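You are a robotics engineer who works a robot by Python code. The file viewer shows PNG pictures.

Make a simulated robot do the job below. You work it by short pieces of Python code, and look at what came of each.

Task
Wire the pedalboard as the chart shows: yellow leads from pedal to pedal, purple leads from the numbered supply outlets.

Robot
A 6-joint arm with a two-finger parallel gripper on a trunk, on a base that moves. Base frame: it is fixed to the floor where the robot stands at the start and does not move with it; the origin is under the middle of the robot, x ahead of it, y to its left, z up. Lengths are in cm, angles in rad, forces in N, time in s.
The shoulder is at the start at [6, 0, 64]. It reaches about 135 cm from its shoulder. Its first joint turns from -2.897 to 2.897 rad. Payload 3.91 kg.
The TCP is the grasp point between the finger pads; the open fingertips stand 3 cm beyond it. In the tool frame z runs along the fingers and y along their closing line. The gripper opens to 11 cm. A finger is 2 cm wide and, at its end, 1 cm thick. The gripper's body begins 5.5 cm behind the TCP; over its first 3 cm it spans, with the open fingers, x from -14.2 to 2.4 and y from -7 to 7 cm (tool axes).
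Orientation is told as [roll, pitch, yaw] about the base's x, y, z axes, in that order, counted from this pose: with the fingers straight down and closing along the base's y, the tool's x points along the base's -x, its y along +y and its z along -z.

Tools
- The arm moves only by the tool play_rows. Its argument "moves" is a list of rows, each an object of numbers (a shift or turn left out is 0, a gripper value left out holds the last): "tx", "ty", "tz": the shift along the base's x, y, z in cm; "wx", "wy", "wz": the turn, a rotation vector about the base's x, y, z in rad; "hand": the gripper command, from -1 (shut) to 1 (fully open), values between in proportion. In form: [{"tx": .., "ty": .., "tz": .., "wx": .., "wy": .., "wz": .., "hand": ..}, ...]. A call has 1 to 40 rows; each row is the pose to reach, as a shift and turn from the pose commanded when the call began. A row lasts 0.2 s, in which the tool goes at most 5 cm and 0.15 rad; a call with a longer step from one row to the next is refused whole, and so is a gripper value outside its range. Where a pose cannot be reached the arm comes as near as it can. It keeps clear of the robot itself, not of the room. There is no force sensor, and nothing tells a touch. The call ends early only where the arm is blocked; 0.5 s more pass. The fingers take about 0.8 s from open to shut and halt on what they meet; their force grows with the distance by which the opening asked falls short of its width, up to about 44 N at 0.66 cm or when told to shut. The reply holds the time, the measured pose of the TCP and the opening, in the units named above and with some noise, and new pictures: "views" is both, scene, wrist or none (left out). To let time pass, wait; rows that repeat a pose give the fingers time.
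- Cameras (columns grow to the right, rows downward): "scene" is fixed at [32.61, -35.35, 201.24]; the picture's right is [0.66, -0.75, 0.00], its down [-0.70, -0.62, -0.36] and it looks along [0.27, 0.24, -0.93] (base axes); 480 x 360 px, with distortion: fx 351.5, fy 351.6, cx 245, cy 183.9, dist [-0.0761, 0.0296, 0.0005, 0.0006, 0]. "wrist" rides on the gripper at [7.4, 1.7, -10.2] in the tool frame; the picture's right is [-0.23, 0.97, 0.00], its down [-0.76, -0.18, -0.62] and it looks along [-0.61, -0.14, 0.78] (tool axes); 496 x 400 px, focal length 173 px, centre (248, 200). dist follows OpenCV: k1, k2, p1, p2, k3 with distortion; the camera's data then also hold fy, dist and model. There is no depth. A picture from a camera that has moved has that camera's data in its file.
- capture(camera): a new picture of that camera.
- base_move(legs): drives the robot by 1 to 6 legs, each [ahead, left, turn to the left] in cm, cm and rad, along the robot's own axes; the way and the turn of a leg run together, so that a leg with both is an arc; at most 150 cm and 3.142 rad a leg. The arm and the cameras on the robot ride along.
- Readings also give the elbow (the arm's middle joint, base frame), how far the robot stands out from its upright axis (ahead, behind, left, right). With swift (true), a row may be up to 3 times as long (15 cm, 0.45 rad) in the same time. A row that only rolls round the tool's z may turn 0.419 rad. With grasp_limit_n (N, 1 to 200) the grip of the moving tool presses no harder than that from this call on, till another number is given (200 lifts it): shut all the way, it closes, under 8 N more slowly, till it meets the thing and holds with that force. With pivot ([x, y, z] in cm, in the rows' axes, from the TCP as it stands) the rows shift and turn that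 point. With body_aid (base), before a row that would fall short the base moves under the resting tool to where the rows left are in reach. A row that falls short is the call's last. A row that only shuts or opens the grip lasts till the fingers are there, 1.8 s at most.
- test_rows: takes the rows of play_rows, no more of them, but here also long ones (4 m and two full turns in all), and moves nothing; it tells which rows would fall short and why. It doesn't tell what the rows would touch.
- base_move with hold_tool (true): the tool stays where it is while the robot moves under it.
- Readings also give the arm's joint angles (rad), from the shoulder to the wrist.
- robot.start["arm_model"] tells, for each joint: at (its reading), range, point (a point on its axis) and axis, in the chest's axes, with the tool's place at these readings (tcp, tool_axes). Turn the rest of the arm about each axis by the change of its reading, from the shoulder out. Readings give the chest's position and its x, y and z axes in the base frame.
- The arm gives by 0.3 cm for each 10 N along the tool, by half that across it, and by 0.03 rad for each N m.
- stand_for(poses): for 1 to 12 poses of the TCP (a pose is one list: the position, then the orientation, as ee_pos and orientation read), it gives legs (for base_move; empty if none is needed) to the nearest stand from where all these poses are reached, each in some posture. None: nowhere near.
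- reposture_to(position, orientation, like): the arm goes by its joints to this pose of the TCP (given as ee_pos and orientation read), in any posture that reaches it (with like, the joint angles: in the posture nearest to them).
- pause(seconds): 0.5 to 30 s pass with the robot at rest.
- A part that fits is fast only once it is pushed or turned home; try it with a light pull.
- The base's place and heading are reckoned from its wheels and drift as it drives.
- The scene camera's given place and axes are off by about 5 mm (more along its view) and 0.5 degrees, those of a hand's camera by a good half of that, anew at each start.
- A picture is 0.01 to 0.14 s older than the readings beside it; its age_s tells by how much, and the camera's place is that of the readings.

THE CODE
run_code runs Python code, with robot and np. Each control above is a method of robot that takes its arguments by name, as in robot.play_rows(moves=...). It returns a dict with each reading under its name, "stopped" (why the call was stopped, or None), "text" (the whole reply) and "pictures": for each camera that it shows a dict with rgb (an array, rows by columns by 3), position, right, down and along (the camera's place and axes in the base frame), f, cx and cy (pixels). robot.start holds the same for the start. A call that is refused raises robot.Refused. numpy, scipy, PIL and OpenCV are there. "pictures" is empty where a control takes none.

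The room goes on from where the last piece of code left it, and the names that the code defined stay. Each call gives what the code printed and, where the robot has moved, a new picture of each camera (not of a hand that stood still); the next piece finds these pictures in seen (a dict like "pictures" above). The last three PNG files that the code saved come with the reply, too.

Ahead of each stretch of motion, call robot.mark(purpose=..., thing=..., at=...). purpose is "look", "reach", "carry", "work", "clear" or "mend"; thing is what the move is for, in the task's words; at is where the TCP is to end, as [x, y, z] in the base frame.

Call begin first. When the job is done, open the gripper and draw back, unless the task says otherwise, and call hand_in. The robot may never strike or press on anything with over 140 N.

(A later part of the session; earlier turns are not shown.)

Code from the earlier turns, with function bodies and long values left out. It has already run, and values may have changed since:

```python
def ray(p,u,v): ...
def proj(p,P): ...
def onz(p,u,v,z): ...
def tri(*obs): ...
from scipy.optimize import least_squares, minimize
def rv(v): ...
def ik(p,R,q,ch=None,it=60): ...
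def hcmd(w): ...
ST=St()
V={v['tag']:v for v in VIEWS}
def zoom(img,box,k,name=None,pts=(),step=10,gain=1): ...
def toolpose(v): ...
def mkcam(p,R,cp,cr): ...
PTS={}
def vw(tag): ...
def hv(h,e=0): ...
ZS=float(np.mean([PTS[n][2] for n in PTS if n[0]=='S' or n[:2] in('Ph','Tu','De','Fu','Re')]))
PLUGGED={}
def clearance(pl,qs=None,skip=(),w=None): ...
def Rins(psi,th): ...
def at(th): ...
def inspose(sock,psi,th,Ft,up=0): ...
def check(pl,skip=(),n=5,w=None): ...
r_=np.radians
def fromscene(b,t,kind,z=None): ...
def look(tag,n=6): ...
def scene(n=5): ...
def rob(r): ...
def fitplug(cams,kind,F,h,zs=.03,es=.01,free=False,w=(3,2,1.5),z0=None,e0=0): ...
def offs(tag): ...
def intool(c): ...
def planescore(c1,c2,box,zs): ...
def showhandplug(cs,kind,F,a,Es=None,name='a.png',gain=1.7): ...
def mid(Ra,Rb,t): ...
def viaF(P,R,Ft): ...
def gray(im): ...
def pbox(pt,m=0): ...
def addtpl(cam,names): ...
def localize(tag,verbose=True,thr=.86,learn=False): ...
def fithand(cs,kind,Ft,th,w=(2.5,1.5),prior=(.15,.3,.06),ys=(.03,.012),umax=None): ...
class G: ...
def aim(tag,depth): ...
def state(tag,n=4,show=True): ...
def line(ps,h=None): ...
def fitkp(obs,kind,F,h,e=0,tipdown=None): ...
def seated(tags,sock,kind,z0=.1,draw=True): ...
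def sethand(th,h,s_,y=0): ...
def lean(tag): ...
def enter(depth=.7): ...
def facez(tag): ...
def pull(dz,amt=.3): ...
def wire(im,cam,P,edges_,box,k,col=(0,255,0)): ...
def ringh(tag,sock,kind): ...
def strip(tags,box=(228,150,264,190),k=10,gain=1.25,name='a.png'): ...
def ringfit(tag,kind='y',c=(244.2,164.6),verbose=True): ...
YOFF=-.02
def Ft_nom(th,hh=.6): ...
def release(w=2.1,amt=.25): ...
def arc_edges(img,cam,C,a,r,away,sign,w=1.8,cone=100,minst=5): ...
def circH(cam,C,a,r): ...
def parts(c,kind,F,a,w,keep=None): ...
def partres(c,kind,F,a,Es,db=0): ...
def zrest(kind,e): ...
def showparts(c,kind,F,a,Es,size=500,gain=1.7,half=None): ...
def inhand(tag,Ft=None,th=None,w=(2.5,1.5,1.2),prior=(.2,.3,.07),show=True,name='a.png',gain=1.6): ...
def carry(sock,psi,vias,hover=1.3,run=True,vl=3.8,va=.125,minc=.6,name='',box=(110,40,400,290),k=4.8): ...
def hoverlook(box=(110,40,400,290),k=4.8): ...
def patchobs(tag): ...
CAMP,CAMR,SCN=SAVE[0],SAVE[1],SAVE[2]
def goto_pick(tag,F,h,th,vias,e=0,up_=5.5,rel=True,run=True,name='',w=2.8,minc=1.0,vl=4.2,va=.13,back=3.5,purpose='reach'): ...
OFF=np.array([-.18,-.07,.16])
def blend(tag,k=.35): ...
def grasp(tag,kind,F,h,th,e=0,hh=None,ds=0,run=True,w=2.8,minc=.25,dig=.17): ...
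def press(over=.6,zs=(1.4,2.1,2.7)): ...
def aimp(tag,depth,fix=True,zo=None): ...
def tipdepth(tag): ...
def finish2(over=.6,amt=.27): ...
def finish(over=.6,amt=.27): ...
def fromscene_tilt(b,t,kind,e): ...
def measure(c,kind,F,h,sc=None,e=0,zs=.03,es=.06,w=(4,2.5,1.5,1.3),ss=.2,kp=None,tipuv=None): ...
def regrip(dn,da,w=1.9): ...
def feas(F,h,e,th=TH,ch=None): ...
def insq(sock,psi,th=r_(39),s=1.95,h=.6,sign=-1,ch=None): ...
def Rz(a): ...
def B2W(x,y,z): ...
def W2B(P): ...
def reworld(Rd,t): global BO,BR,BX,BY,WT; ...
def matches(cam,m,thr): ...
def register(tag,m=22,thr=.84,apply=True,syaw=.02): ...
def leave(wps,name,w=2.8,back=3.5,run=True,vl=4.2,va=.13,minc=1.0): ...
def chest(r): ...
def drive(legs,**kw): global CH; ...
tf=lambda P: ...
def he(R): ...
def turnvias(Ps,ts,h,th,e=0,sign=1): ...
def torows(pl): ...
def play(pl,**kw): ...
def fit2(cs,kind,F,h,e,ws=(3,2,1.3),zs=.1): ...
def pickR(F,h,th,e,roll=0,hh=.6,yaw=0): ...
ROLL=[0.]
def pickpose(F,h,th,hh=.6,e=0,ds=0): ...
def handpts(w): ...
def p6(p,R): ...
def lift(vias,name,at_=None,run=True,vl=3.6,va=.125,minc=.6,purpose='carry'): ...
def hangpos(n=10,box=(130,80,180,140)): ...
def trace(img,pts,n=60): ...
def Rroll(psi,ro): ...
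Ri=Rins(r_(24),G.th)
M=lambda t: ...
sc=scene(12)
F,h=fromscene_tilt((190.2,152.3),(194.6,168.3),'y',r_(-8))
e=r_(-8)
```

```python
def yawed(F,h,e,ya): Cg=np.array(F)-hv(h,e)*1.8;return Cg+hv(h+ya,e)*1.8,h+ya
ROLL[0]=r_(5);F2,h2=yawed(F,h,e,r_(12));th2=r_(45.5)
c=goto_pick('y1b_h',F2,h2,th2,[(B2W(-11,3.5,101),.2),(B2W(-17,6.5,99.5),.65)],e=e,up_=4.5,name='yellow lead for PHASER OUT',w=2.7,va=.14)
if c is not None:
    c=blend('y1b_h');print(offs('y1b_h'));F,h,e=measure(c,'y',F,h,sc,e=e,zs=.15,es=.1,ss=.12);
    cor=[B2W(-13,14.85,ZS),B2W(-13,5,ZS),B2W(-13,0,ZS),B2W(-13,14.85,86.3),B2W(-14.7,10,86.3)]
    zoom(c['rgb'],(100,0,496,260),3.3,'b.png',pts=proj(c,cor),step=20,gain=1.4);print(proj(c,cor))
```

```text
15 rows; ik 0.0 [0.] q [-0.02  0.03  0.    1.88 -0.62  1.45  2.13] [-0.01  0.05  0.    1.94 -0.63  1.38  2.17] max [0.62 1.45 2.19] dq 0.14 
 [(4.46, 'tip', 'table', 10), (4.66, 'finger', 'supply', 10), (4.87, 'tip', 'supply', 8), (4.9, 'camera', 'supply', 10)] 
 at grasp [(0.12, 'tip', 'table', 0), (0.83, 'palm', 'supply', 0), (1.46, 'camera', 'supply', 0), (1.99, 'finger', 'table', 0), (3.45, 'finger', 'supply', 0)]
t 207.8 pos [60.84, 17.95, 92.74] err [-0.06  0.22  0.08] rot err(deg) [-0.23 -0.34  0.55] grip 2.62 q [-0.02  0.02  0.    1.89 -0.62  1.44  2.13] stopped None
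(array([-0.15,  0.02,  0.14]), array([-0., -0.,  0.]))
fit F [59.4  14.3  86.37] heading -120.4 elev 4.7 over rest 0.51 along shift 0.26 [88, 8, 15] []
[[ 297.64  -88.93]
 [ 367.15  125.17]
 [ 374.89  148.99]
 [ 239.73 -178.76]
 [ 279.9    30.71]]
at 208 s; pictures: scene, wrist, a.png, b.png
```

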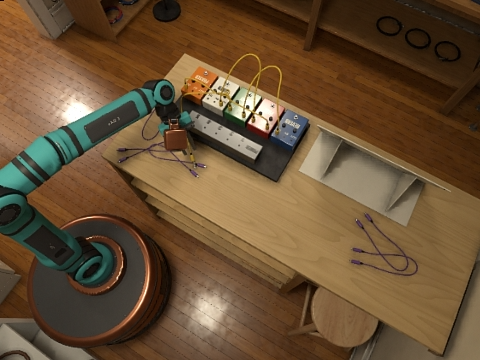

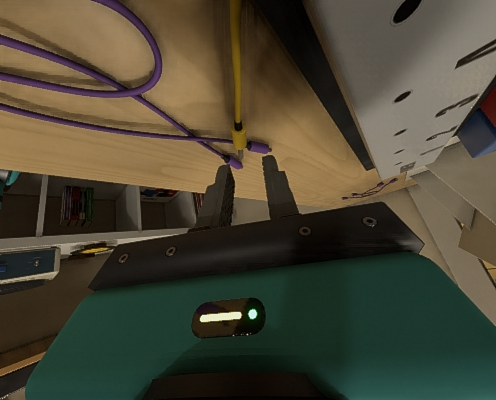

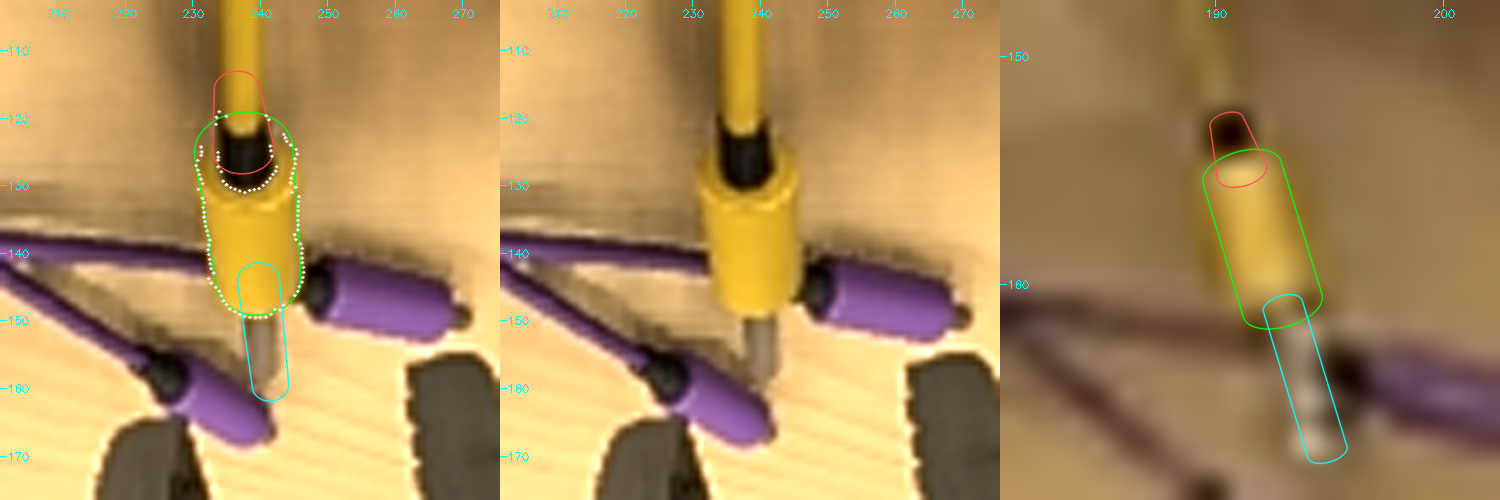

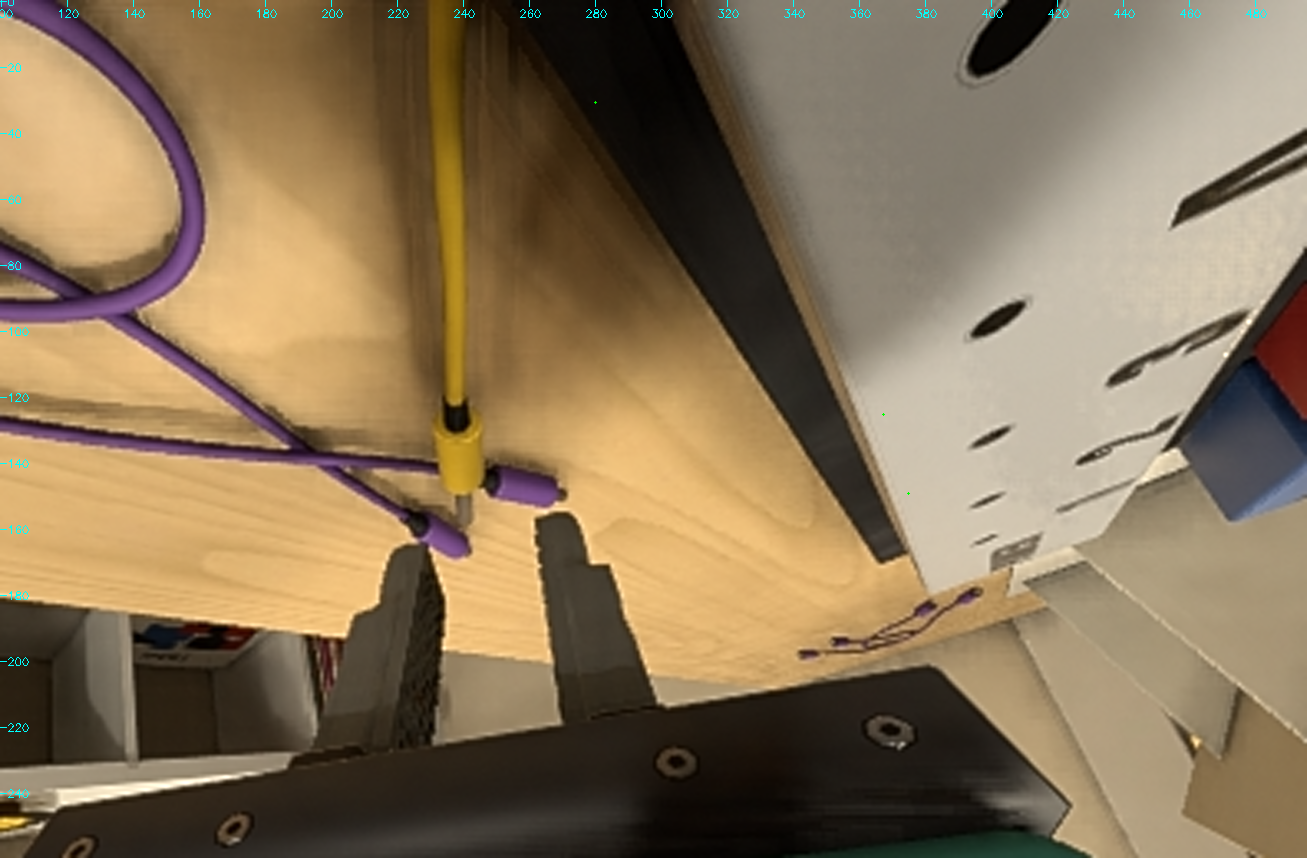

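```python
print('sockets',proj(c,[PTS['S4'],PTS['S3'],PTS['S2'],PTS['S1']]))
localize('y1b_h',thr=.75);c=vw('y1b_h')
for uv in[(357,122),(380,178),(307,0),(340,80)]: print(uv,W2B(onz(c,*uv,ZS)))
for uv in[(365,170),(300,66),(252,0)]: print(uv,W2B(onz(c,*uv,85.0)),W2B(onz(c,*uv,86.3)))
sc=scene(12)
print(tri((c,237.4,124.5),(sc,190.5,153.3)),tri((c,240.2,157),(sc,194.4,167)))
for e0 in(-8,-3):
    F_=np.array([59.3,14.3,86.05]);Fm,hm,em=measure(c,'y',F_,r_(-121),sc,e=r_(e0),zs=.3,es=.1,ss=.2,w=(2,1.5,1.3),kp=[(190.2,152.3),(194.6,168.2)],tipuv=(240.2,156.8))
```

```text
sockets [[409.9   83.86]
 [405.72 124.88]
 [403.52 146.46]
 [402.16 159.74]]
localize: too few []
(357, 122) [-13.3    6.26  91.32]
(380, 178) [-13.28 -13.4   91.32]
(307, 0) [-13.3   13.73  91.32]
(340, 80) [-13.3   10.34  91.32]
(365, 170) [-15.02 -31.61  85.  ] [-14.87 -26.22  86.3 ]
(300, 66) [-14.83   6.17  85.  ] [-14.69   7.42  86.3 ]
(252, 0) [-15.04  11.53  85.  ] [-14.88  12.2   86.3 ]
(array([60.98, 17.09, 86.48]), [0.02, 0.02]) (array([58.07, 12.25, 86.3 ]), [0.03, 0.03])
fit F [59.38 14.28 86.2 ] heading -120.9 elev -0.1 over rest 0.55 along shift -0.03 [89, 17, 14] [ 0.58  0.85  0.82 -0.48  0.66 -0.89]
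fit F [59.38 14.28 86.2 ] heading -120.9 elev -0.1 over rest 0.55 along shift -0.02 [88, 17, 13] [ 0.58  0.86  0.83 -0.47  0.69 -0.88]
at 208 s; pictures: a.png
```

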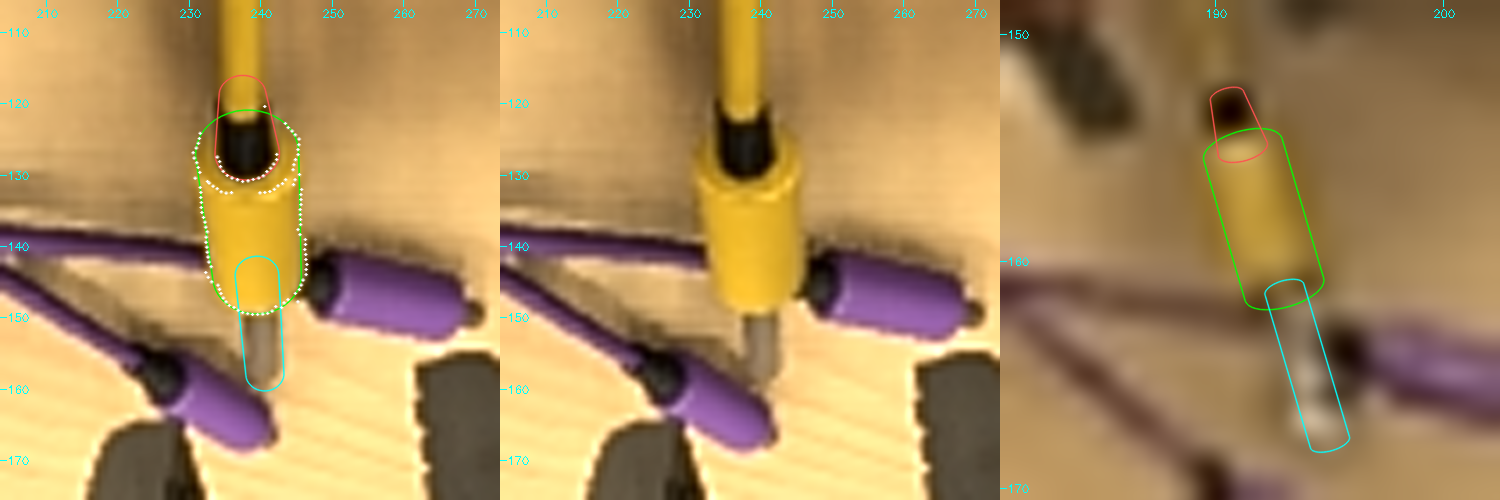

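```python
img=V['y1b_h']['rgb']
def blobc(img,u,v,r=(12,10)):
    g=img.mean(2)[max(0,v-r[1]):v+r[1]+1,u-r[0]:u+r[0]+1];m=np.clip((np.median(g)*.7-g)/(np.median(g)*.5),0,1);yy,xx=np.mgrid[:g.shape[0],:g.shape[1]]
    return np.array([(m*xx).sum()/m.sum()+u-r[0],(m*yy).sum()/m.sum()+max(0,v-r[1])])
U=np.array([blobc(img,402,96),blobc(img,400,132,(9,6)),blobc(img,399,151,(7,4)),blobc(img,398,163,(6,3))]);X=np.array([PTS[k] for k in('S4','S3','S2','S1')]);print(U,X[:,2])
p0,R0_=toolpose(V['y1b_h']);print(proj(mkcam(p0,R0_,CAMP,CAMR),X),p0-V['y1b_h']['cmd'][0])
mk=lambda x:mkcam(p0+x[:3],rv(x[3:])@R0_,CAMP,CAMR)
x=least_squares(lambda x:np.r_[(proj(mk(x),X)-U).ravel()/.4,x[:3]/.15,x[3:]/.004],np.zeros(6)).x;print(x[:3],np.degrees(x[3:]),proj(mk(x),X)-U)
c2=dict(mk(x),rgb=img)
for uv in[(357,122),(380,178),(307,0),(340,80)]: print(uv,W2B(onz(c2,*uv,ZS)))
Fm,hm,em=measure(c2,'y',np.array([59.3,14.3,86.05]),r_(-121),sc,e=r_(-3),zs=.3,es=.1,ss=.2,w=(2,1.5,1.3),kp=[(190.2,152.3),(194.6,168.2)],tipuv=(240.2,156.8))
```

```text
[[401.96  96.38]
 [400.05 131.93]
 [398.65 151.2 ]
 [399.3  163.46]] [91.34 91.34 91.34 91.34]
[[407.15  87.64]
 [403.45 126.9 ]
 [401.48 147.75]
 [400.26 160.65]] [-0.09  0.17  0.11]
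[ 0.22  0.24 -0.16] [ 0.03  0.06 -0.17] [[-0.02 -0.2 ]
 [ 0.1   0.09]
 [ 0.52  0.14]
 [-0.72 -0.07]]
(357, 122) [-13.05   6.79  91.32]
(380, 178) [-13.09 -12.19  91.32]
(307, 0) [-13.03  14.02  91.32]
(340, 80) [-13.03  10.74  91.32]
fit F [59.51 14.37 85.93] heading -121.0 elev 0.1 over rest 0.28 along shift -0.17 [86, 17, 11] [ 0.99  0.76  1.12 -0.69  0.74 -0.71]
at 208 s; pictures: a.png
```

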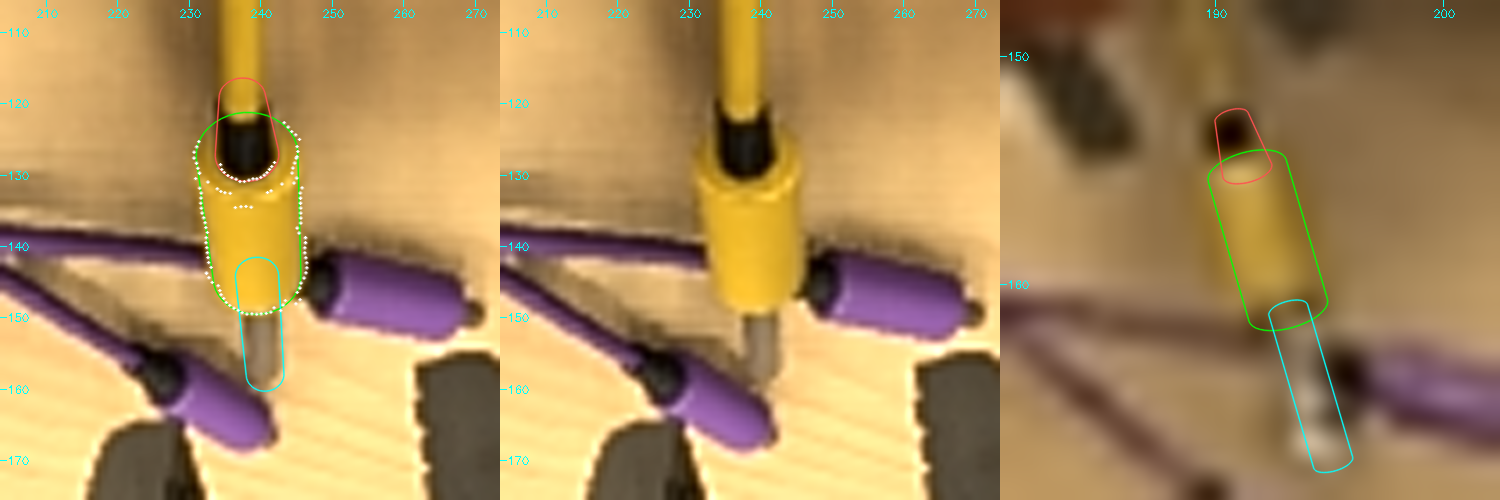

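```python
V['y1b_h']['tp']=(p0+x[:3],rv(x[3:])@R0_);V['y1b_h']['cam']=mkcam(*V['y1b_h']['tp'],CAMP,CAMR);print(offs('y1b_h'))
F,h,e=Fm,hm,0.
for th in(43,45):
  for ro in(11,14):
    for ya in(10,14):
        ROLL[0]=r_(ro);F2,h2=yawed(F,h,e,r_(ya));p,R=pickpose(F2,h2,r_(th),.72,e);print(th,ro,ya,[c_[:3] for c_ in clearance([(p,R,hcmd(2.5))],[ik(p,R,ST.q)[0]])[:5]])
```

```text
(array([ 0.13,  0.42, -0.05]), array([-0.  , -0.  ,  0.01]))
43 11 10 [(-0.2, 'tip', 'table'), (0.13, 'palm', 'supply'), (1.29, 'finger', 'table'), (1.86, 'camera', 'supply'), (2.01, 'camera', 'board')]
43 11 14 [(-0.2, 'tip', 'table'), (0.13, 'palm', 'supply'), (1.29, 'finger', 'table'), (2.01, 'camera', 'board'), (2.48, 'camera', 'supply')]
43 14 10 [(-0.31, 'tip', 'table'), (0.44, 'palm', 'supply'), (1.13, 'finger', 'table'), (1.97, 'camera', 'supply'), (2.06, 'camera', 'board')]
43 14 14 [(-0.31, 'tip', 'table'), (0.44, 'palm', 'supply'), (1.13, 'finger', 'table'), (2.06, 'camera', 'board'), (2.61, 'camera', 'supply')]
45 11 10 [(-0.2, 'tip', 'table'), (0.38, 'palm', 'supply'), (1.35, 'finger', 'table'), (1.76, 'camera', 'supply'), (2.52, 'camera', 'board')]
45 11 14 [(-0.2, 'tip', 'table'), (0.38, 'palm', 'supply'), (1.35, 'finger', 'table'), (2.4, 'camera', 'supply'), (2.52, 'camera', 'board')]
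45 14 10 [(-0.31, 'tip', 'table'), (0.69, 'palm', 'supply'), (1.19, 'finger', 'table'), (1.89, 'camera', 'supply'), (2.56, 'camera', 'board')]
45 14 14 [(-0.31, 'tip', 'table'), (0.69, 'palm', 'supply'), (1.19, 'finger', 'table'), (2.56, 'camera', 'board'), (2.56, 'camera', 'supply')]
at 208 s; pictures: none, as the robot has not moved
```

```python
ROLL[0]=r_(12.5);F2,h2=yawed(F,h,e,r_(11))
c=grasp('y1b_h','y',F2,h2,r_(45),0,hh=.75,w=2.6,ds=.08);ROLL[0]=0
```

```text
h 0.75 offset [ 0.13  0.42 -0.05] [(-0.3, 'tip', 'table', 3), (0.51, 'palm', 'supply', 3), (1.23, 'finger', 'table', 3), (2.04, 'camera', 'supply', 4), (2.52, 'camera', 'board', 3)]
t 209.5 pos [60.24, 17.19, 88.08] err [-0.16  0.12  0.06] rot err(deg) [-0.16 -0.15  0.6 ] grip 1.25 q [-0.06  0.04  0.    2.   -0.81  1.37  2.34] stopped None
actual-cmd [-0.23  0.09  0.16]
y1b_hc in hand: theta 46.0 h 0.641 s 1.628 tip [-2.63 -0.02  5.62] [46, 20, 14]
at 210 s; pictures: scene, wrist, a.png
```

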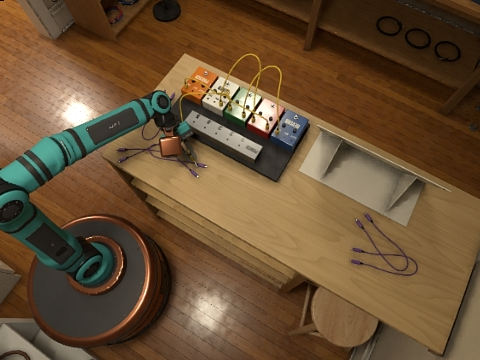

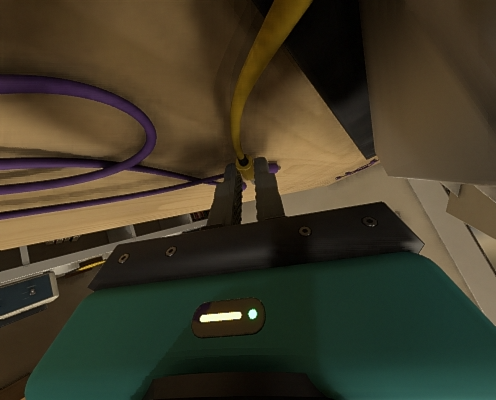

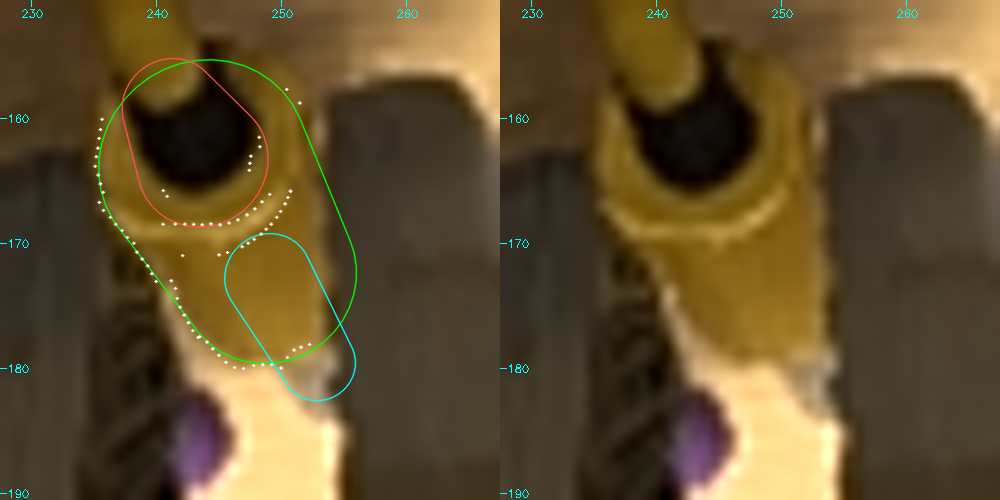

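```python
ringfit('y1b_hc',c=(243.3,161.4))
for t0,h0,s0 in((49,.55,1.45),(51,.55,1.3)):
    sethand(t0,h0,s0,YOFF);inhand('y1b_hc',w=(1.8,1.4,1.2),prior=(.15,.3,.06))
```

```text
y1b_hc [243.15 160.77   5.05] [243.35 161.52   8.56] ring in tool [ 1.4  -0.02  1.97] ring over top -5.47
y1b_hc in hand: theta 50.8 h 0.534 s 1.638 tip [-2.78 -0.02  5.39] [61, 22, 19]
y1b_hc in hand: theta 50.8 h 0.546 s 1.612 tip [-2.77 -0.02  5.36] [63, 22, 19]
at 210 s; pictures: a.png
```

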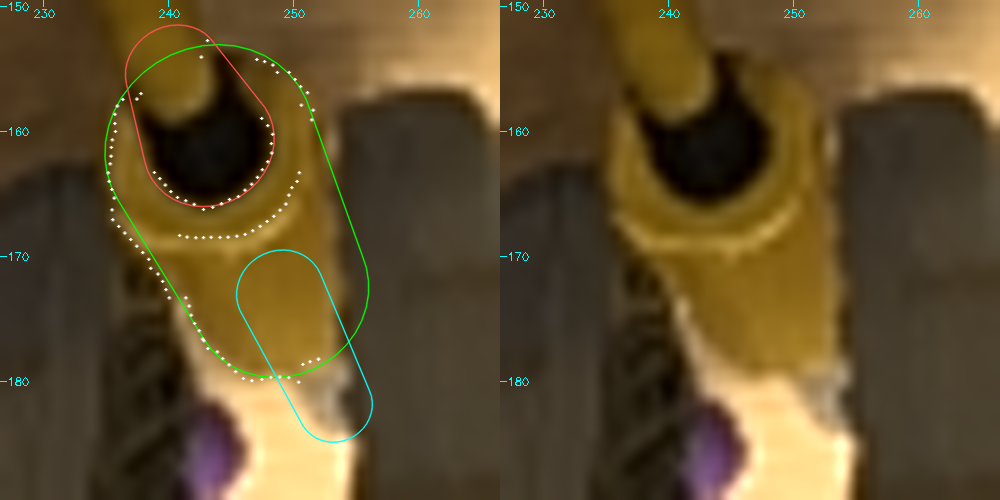

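```python
sethand(50.8,.54,1.62,YOFF);OFFI=np.array([-.22,0,.08])
Fn=ST.p+OFF+ST.R@G.Ft
vias=[(Fn+[-.3,.2,2.2],0.),(Fn+[0,2,8],.12),(B2W(-15,13,101),.55),(B2W(-7,16.5,102),.93),(B2W(-2.5,16.7,98),1.)]
carry('PhO',r_(8),vias,name='yellow plug into PHASER OUT',vl=3.0,va=.11,box=(110,40,320,210),k=6.3)
```

```text
21 rows; ik 0.01 [0.] q [ 0.02 -0.01  0.    1.89  0.32  0.4   2.75] [0.02 0.   0.   1.95 0.38 0.33 2.68] max [0.8  1.43 2.79] dq 0.11 
 [(2.46, 'housing', 'supply', 19), (3.77, 'tip', 'plugPhI', 19), (4.04, 'camera', 'supply', 0), (4.11, 'tip', 'pedals', 19)] plug (1.24, 'pedals') 
 seated [(0.09, 'tip', 'pedals', 0), (1.37, 'housing', 'board', 0), (1.75, 'finger', 'pedals', 0), (1.92, 'housing', 'table', 0), (2.48, 'tip', 'knobs', 0)]
t 214.5 pos [77.27, 30.12, 98.28] err [-0.17  0.39  0.18] rot err(deg) [-0.54 -0.04 -0.32] grip 1.25 q [ 0.01 -0.02  0.    1.89  0.28  0.4   2.79] stopped None
loc PhO_i 8 pts, median err 0.14 corr [ 0.02 -0.12 -0.03] [-0.   -0.04 -0.03] actual-cmd [-0.21  0.27  0.17] [-0.51 -0.06 -0.28]
PhO_i in hand: theta 50.7 h 0.503 s 1.779 tip [-2.86 -0.02  5.51] [55, 22, 19]
at 214 s; pictures: scene, wrist, a.png, b.png, c.png
```

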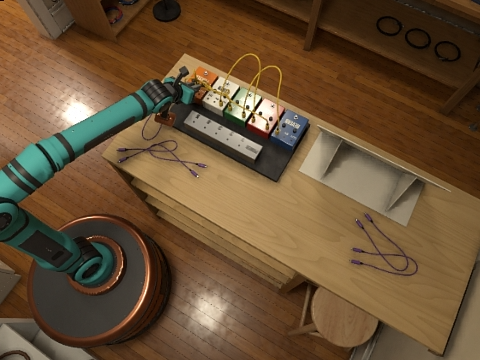

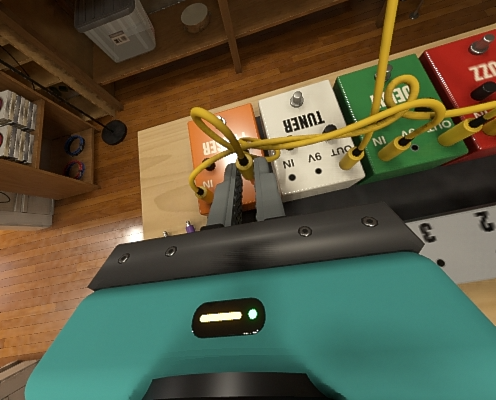

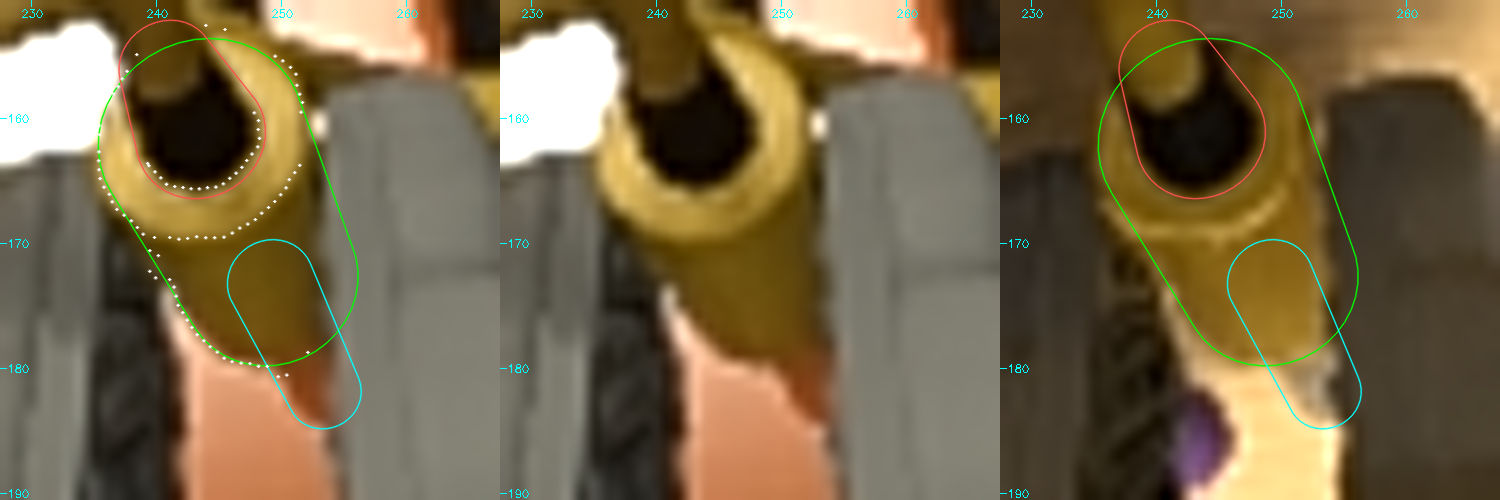

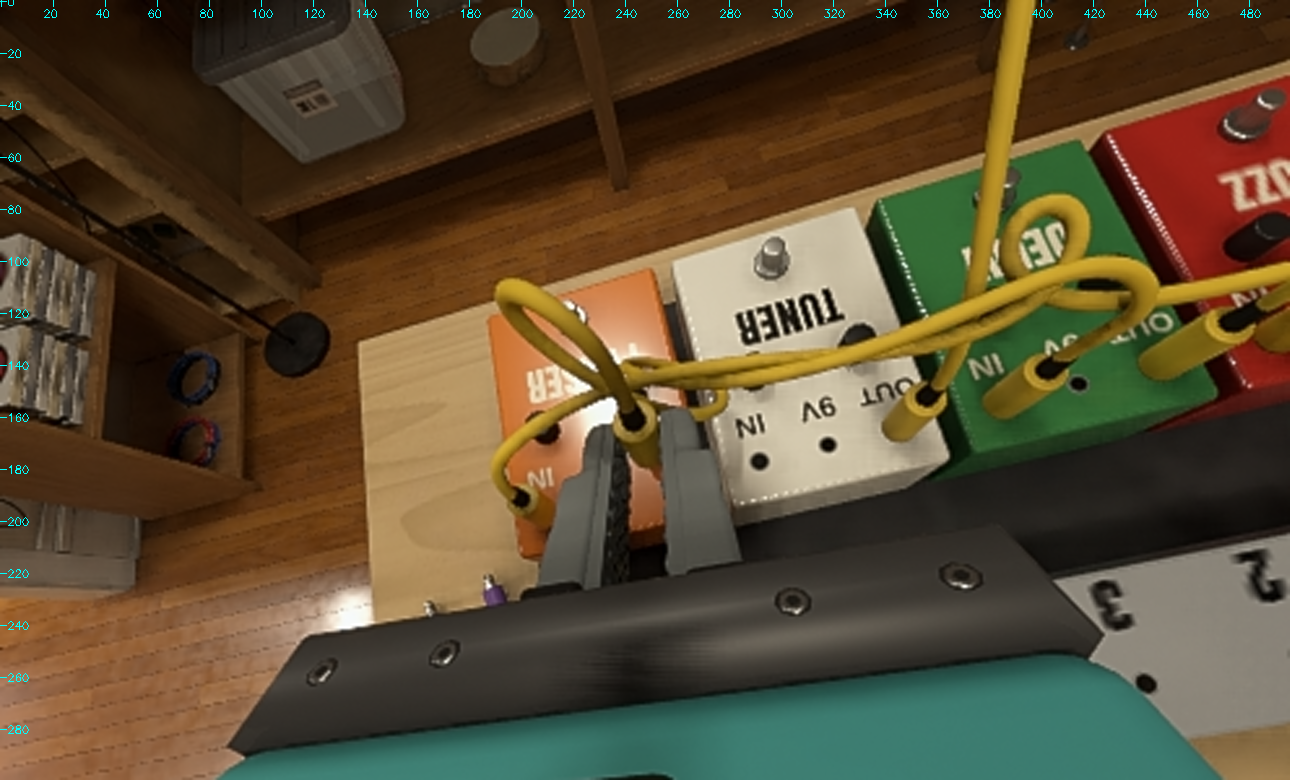

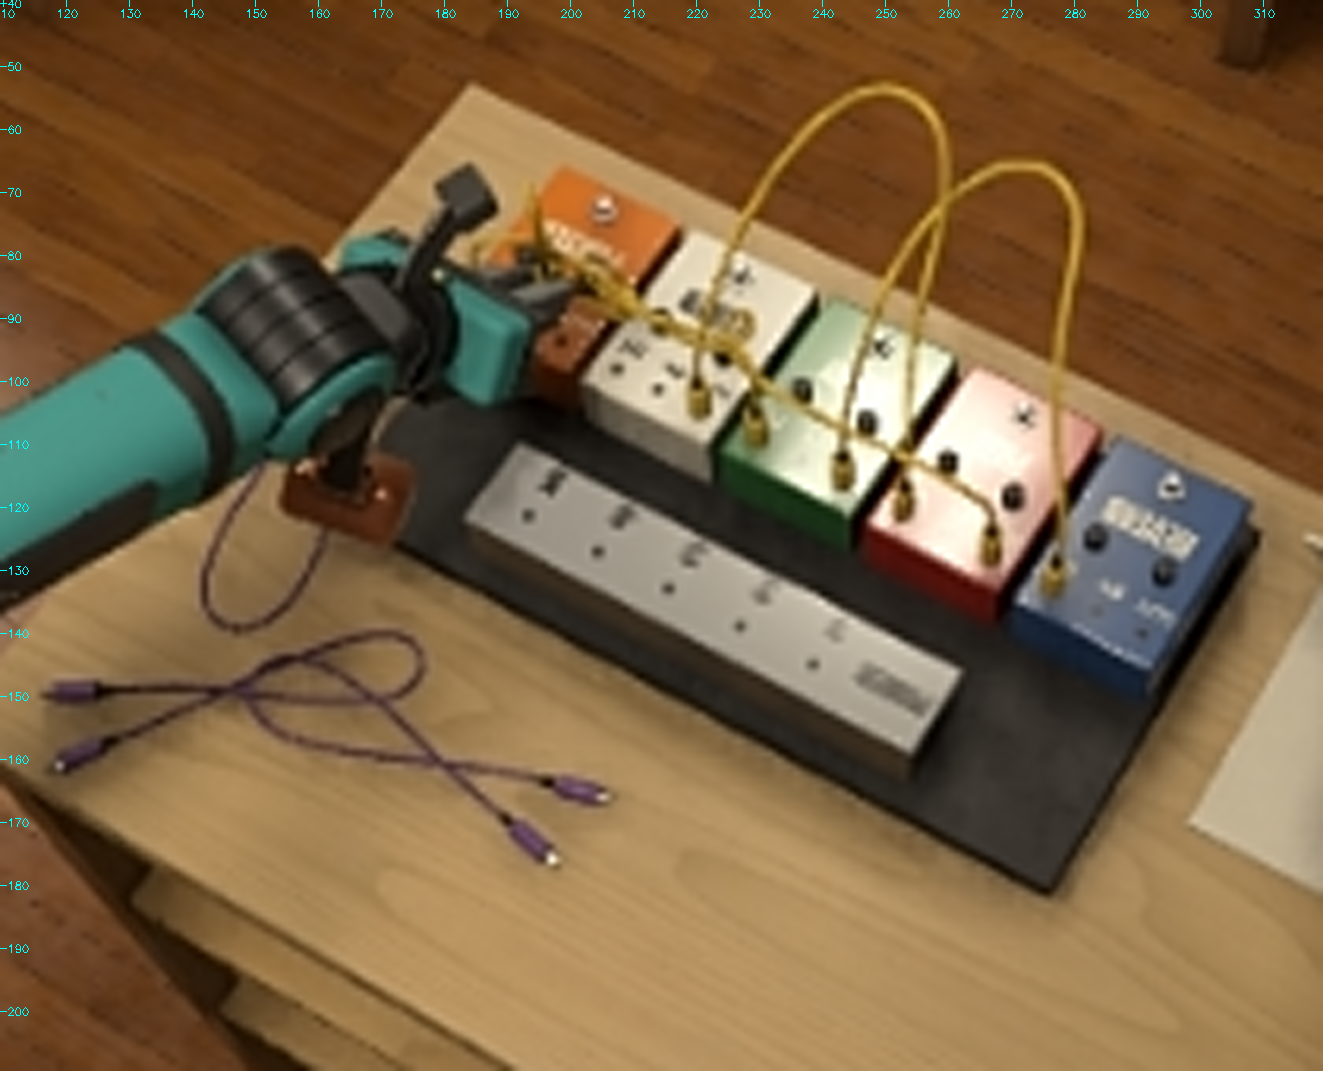

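```python
c=look('tmp',12);zoom(c['rgb'],(180,95,320,200),9.5,'a.png',step=10,gain=1.15,pts=proj(vw('PhO_i'),[PTS['PhO'],PTS['Ph9']]))
sc=scene(12);zoom(sc['rgb'],(180,62,240,112),20,'b.png',step=5,gain=1.0)
w=vw('PhO_i')
for uv in[(277,155),(266,158),(240,139),(194,110)]:
    o,d=ray(w,*uv);print(uv,[(z,proj(SCN,o+d*(z-o[2])/d[2])[0].round(0).tolist(),W2B(o+d*(z-o[2])/d[2]).round(1)[:2].tolist()) for z in(102,99,96,94,92)])
```

```text
(277, 155) [(102, [196.0, 82.0], [-2.0, 14.8]), (99, [200.0, 85.0], [-0.6, 14.4]), (96, [204.0, 87.0], [0.8, 14.1]), (94, [207.0, 89.0], [1.8, 13.9]), (92, [209.0, 91.0], [2.7, 13.7])]
(266, 158) [(102, [195.0, 81.0], [-2.0, 15.3]), (99, [198.0, 84.0], [-0.6, 15.2]), (96, [202.0, 86.0], [0.8, 15.1]), (94, [204.0, 88.0], [1.8, 15.0]), (92, [206.0, 89.0], [2.7, 14.9])]
(240, 139) [(102, [194.0, 77.0], [-0.5, 16.4]), (99, [198.0, 78.0], [1.4, 16.7]), (96, [201.0, 79.0], [3.3, 17.0]), (94, [203.0, 80.0], [4.6, 17.2]), (92, [205.0, 81.0], [5.9, 17.4])]
(194, 110) [(102, [193.0, 69.0], [2.1, 18.7]), (99, [196.0, 68.0], [5.0, 19.8]), (96, [199.0, 66.0], [7.9, 21.0]), (94, [201.0, 66.0], [9.8, 21.7]), (92, [203.0, 65.0], [11.7, 22.4])]
at 214 s; pictures: a.png, b.png
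```

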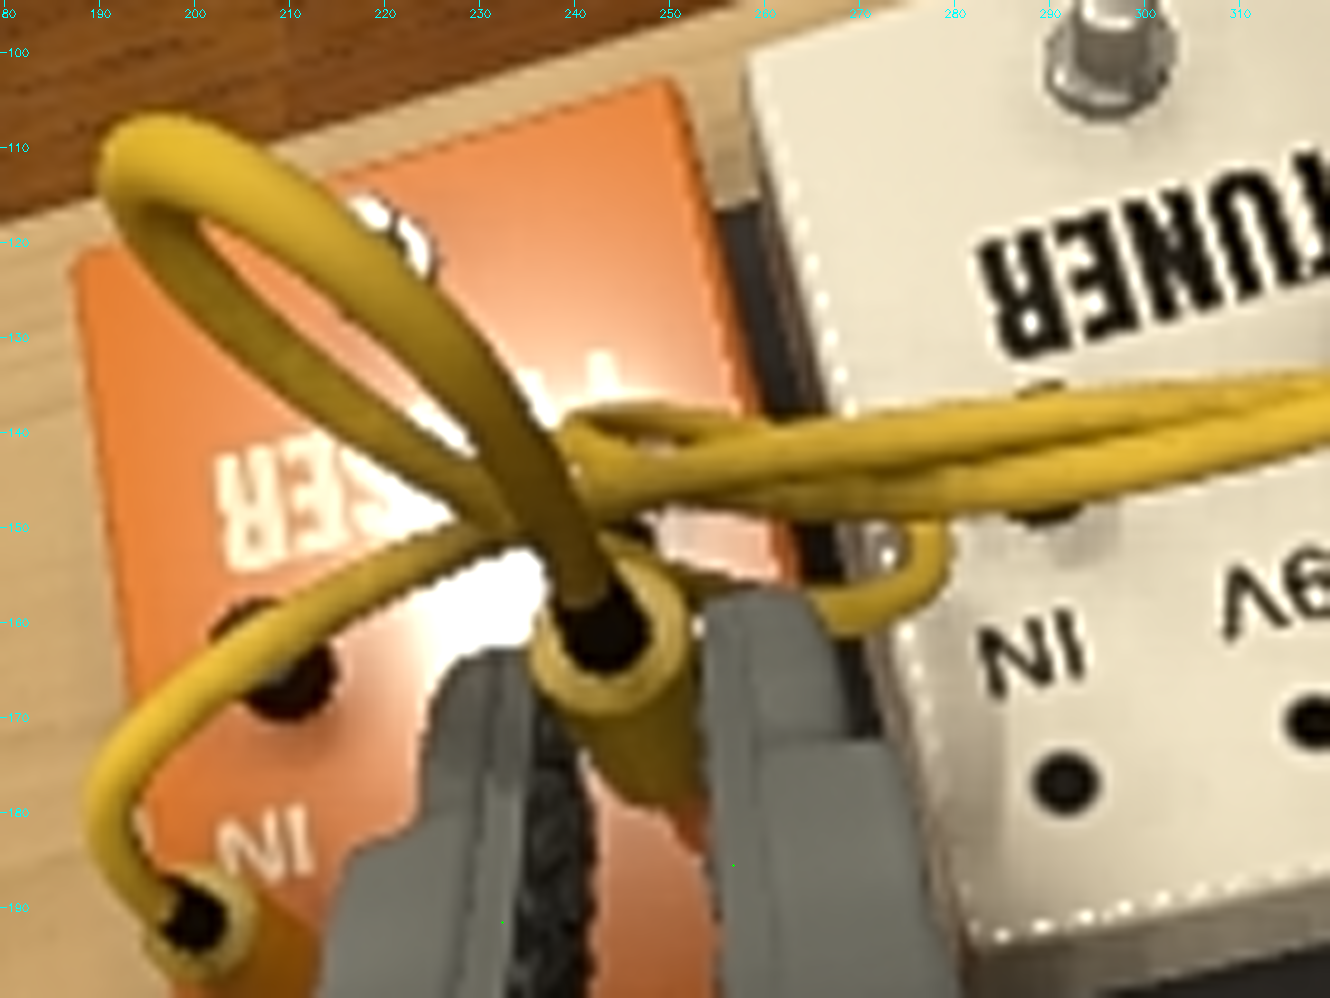

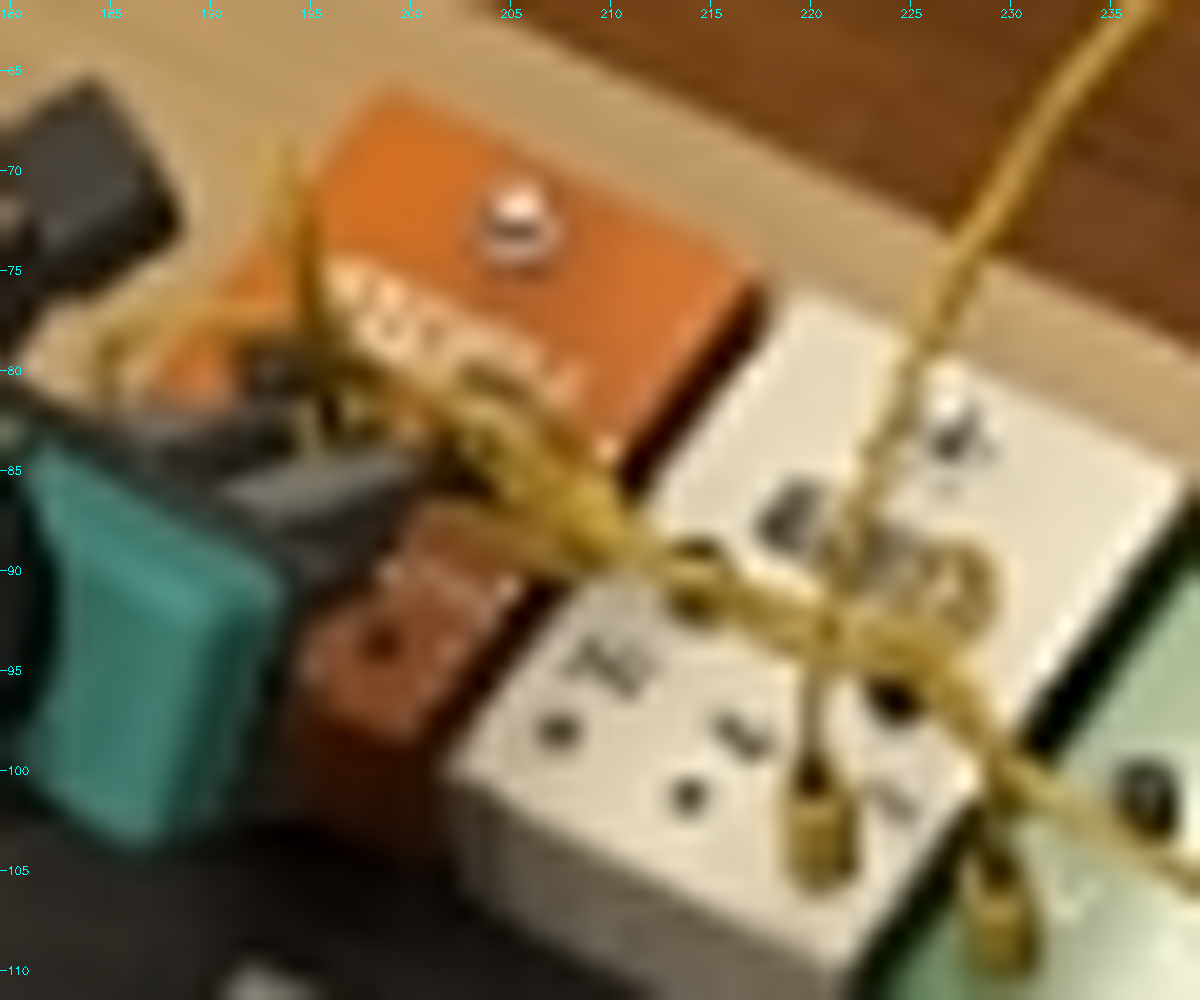

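```python
sethand(50.7,.52,1.70,YOFF)
robot.mark(purpose='work',thing=G.name,at=aimp(G.htag,2.8)[0].tolist())
p,R=V[G.htag]['tp'];print('tip-socket at hover',p+R@(G.Ft+at(G.th)*2.8)-PTS['PhO'])
play([aimp(G.htag,z) for z in(-.8,-.4,-.1,.35,.9,1.45)]);c=state('PhO_j');strip(['PhO_i','PhO_j'],box=(226,146,266,190))
zoom(c['rgb'],(180,95,320,200),9.5,'b.png',step=10,gain=1.15)
```

```text
tip-socket at hover [0.04 0.21 1.31]
t 216.1 pos [77.13, 29.76, 95.65] err [-0.28  0.29  0.26] rot err(deg) [-0.19  0.03 -0.18] grip 1.25 q [ 0.02 -0.01  0.    1.93  0.36  0.36  2.71] stopped None
loc PhO_j 7 pts, median err 0.24 corr [ 0.06 -0.04 -0.04] [ 0.   -0.04 -0.02] actual-cmd [-0.24  0.22  0.22] [-0.17 -0.09 -0.24]
PhO_j tip-socket [-0.03 -0.01 -1.35] face over top 1.45
at 216 s; pictures: scene, wrist, a.png, b.png
```

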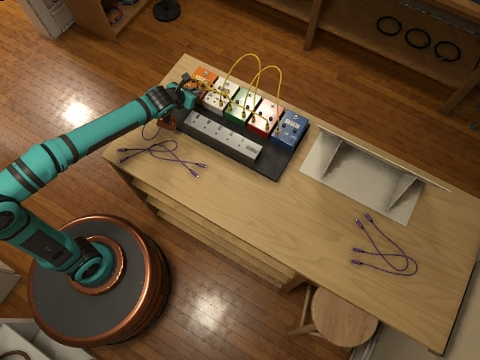

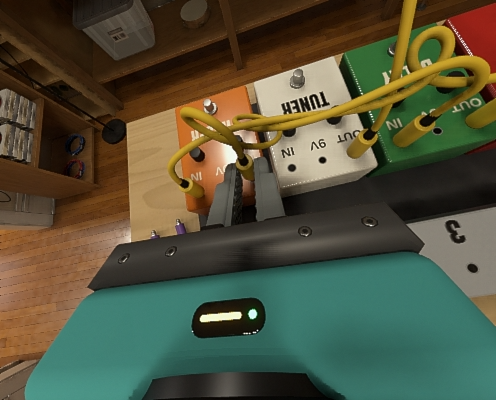

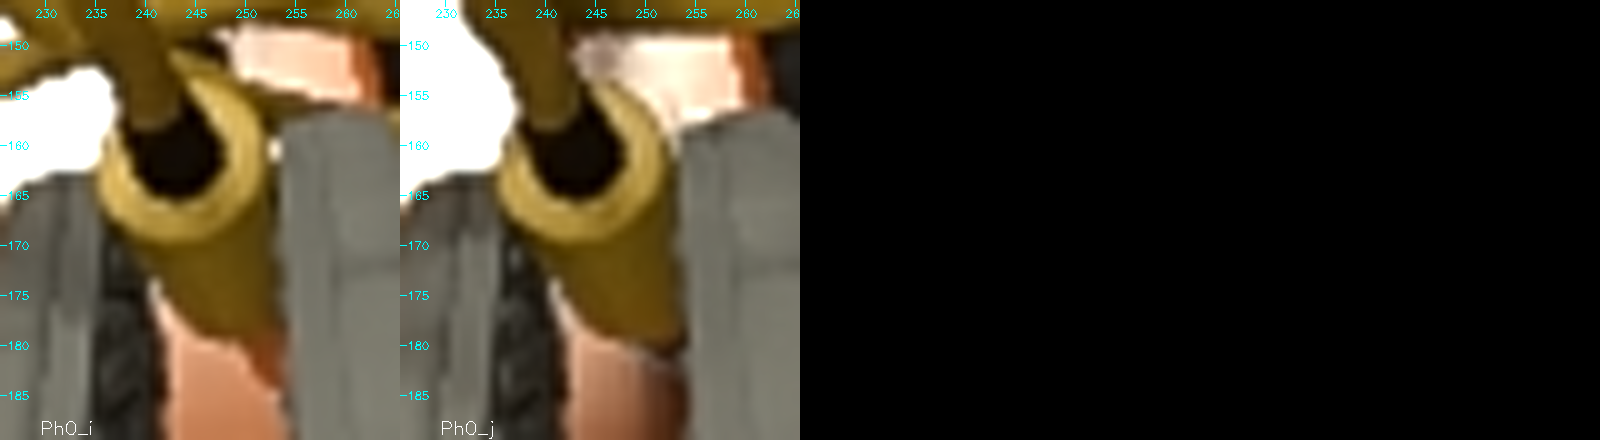

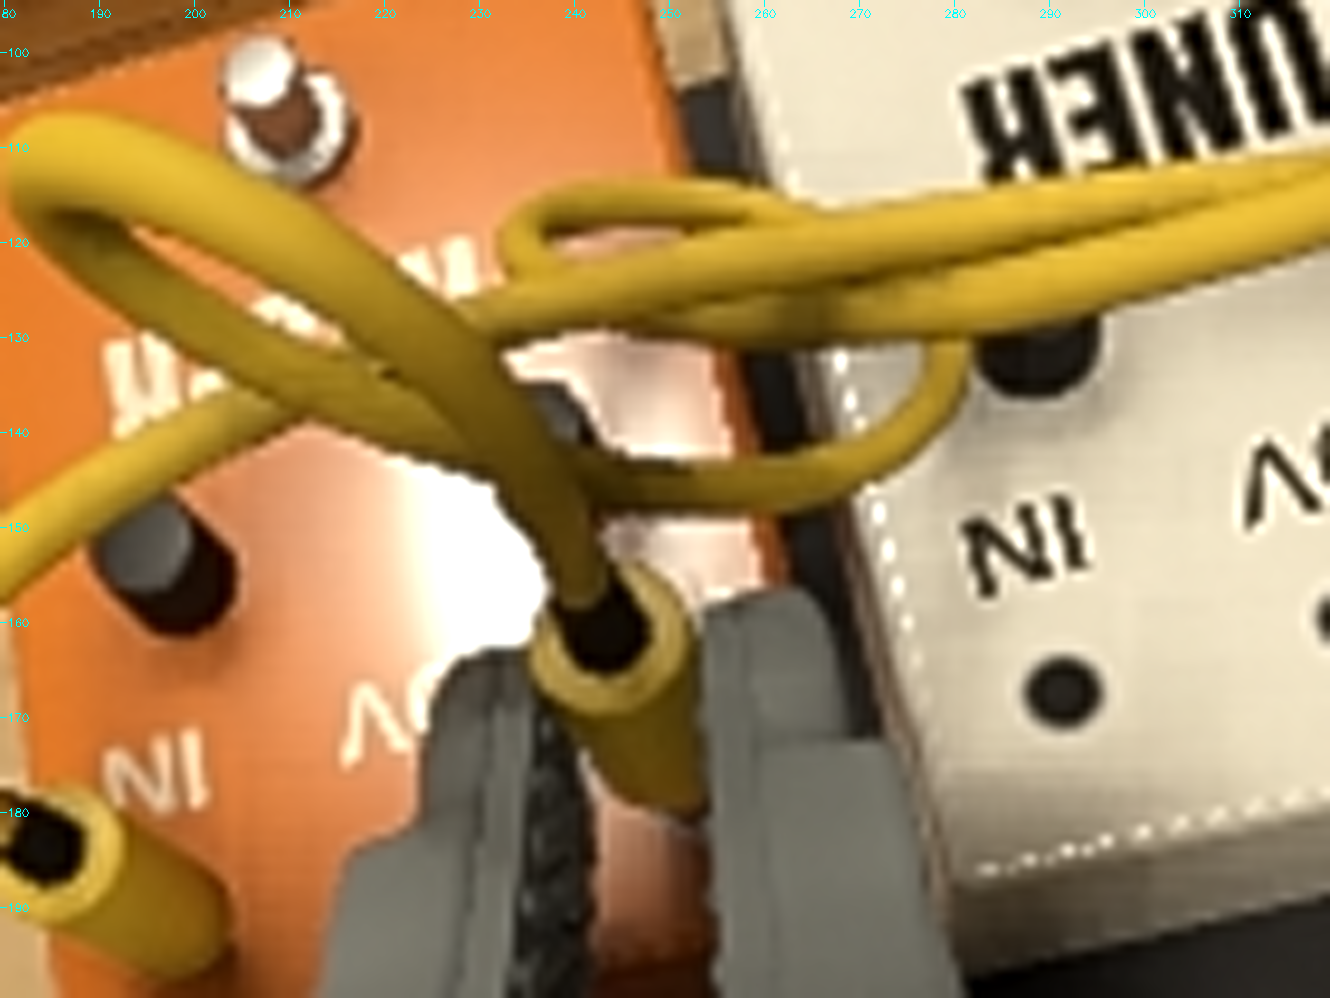

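```python
dz=press(.55,zs=(2.1,2.65));dz=offs('PhO_k')[0][2]-.18;rot=np.degrees(offs('PhO_k')[1]-offs('PhO_j')[1]);fz=facez('PhO_k');print(dz,rot,fz)
ringfit('PhO_j',c=(243.2,161));ringfit('PhO_k',c=(243.2,161))
if dz>.3 and fz<.2 and np.linalg.norm(rot)<1.5: pull(dz,.27)
strip([t for t in('PhO_i','PhO_j','PhO_k','PhO_m') if t in V],box=(226,146,266,190),k=9)
```

```text
t 217.4 pos [77.22, 29.74, 94.16] err [-0.19  0.27  0.67] rot err(deg) [-0.15 -0.31 -0.06] grip 1.25 q [ 0.02 -0.    0.    1.95  0.4   0.33  2.67] stopped None
loc PhO_k 4 pts, median err 0.34 corr [-0.04 -0.03  0.01] [-0.   -0.01 -0.05] actual-cmd [-0.29  0.22  0.77] [-0.11 -0.31 -0.15]
PhO_k tip-socket [-0.05  0.   -2.69] face over top 0.11
pressed: deflection 0.55
0.5855845623757501 [ 0.06 -0.23  0.09] 0.10873682234915805
PhO_j [243.23 160.7    4.91] [242.98 161.7    7.98] ring in tool [ 1.44 -0.02  1.88] ring over top 4.22
PhO_k [243.32 160.69   4.88] [242.57 161.1    8.38] ring in tool [ 1.48 -0.02  1.84] ring over top 2.93
t 218.1 pos [77.27, 29.73, 94.18] err [-0.14  0.26 -0.17] rot err(deg) [-0.16  0.33 -0.09] grip 1.25 q [ 0.02 -0.    0.    1.95  0.38  0.34  2.68] stopped None
loc PhO_m 4 pts, median err 0.35 corr [-0.03 -0.02  0.03] [-0.01 -0.02 -0.04] actual-cmd [-0.21  0.2  -0.13] [-0.14  0.26 -0.16]
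PhO_m tip-socket [-0.03 -0.02 -2.76] face over top 0.04
pull: plug rose by -0.067 of 0.27
at 218 s; pictures: scene, wrist, a.png
```

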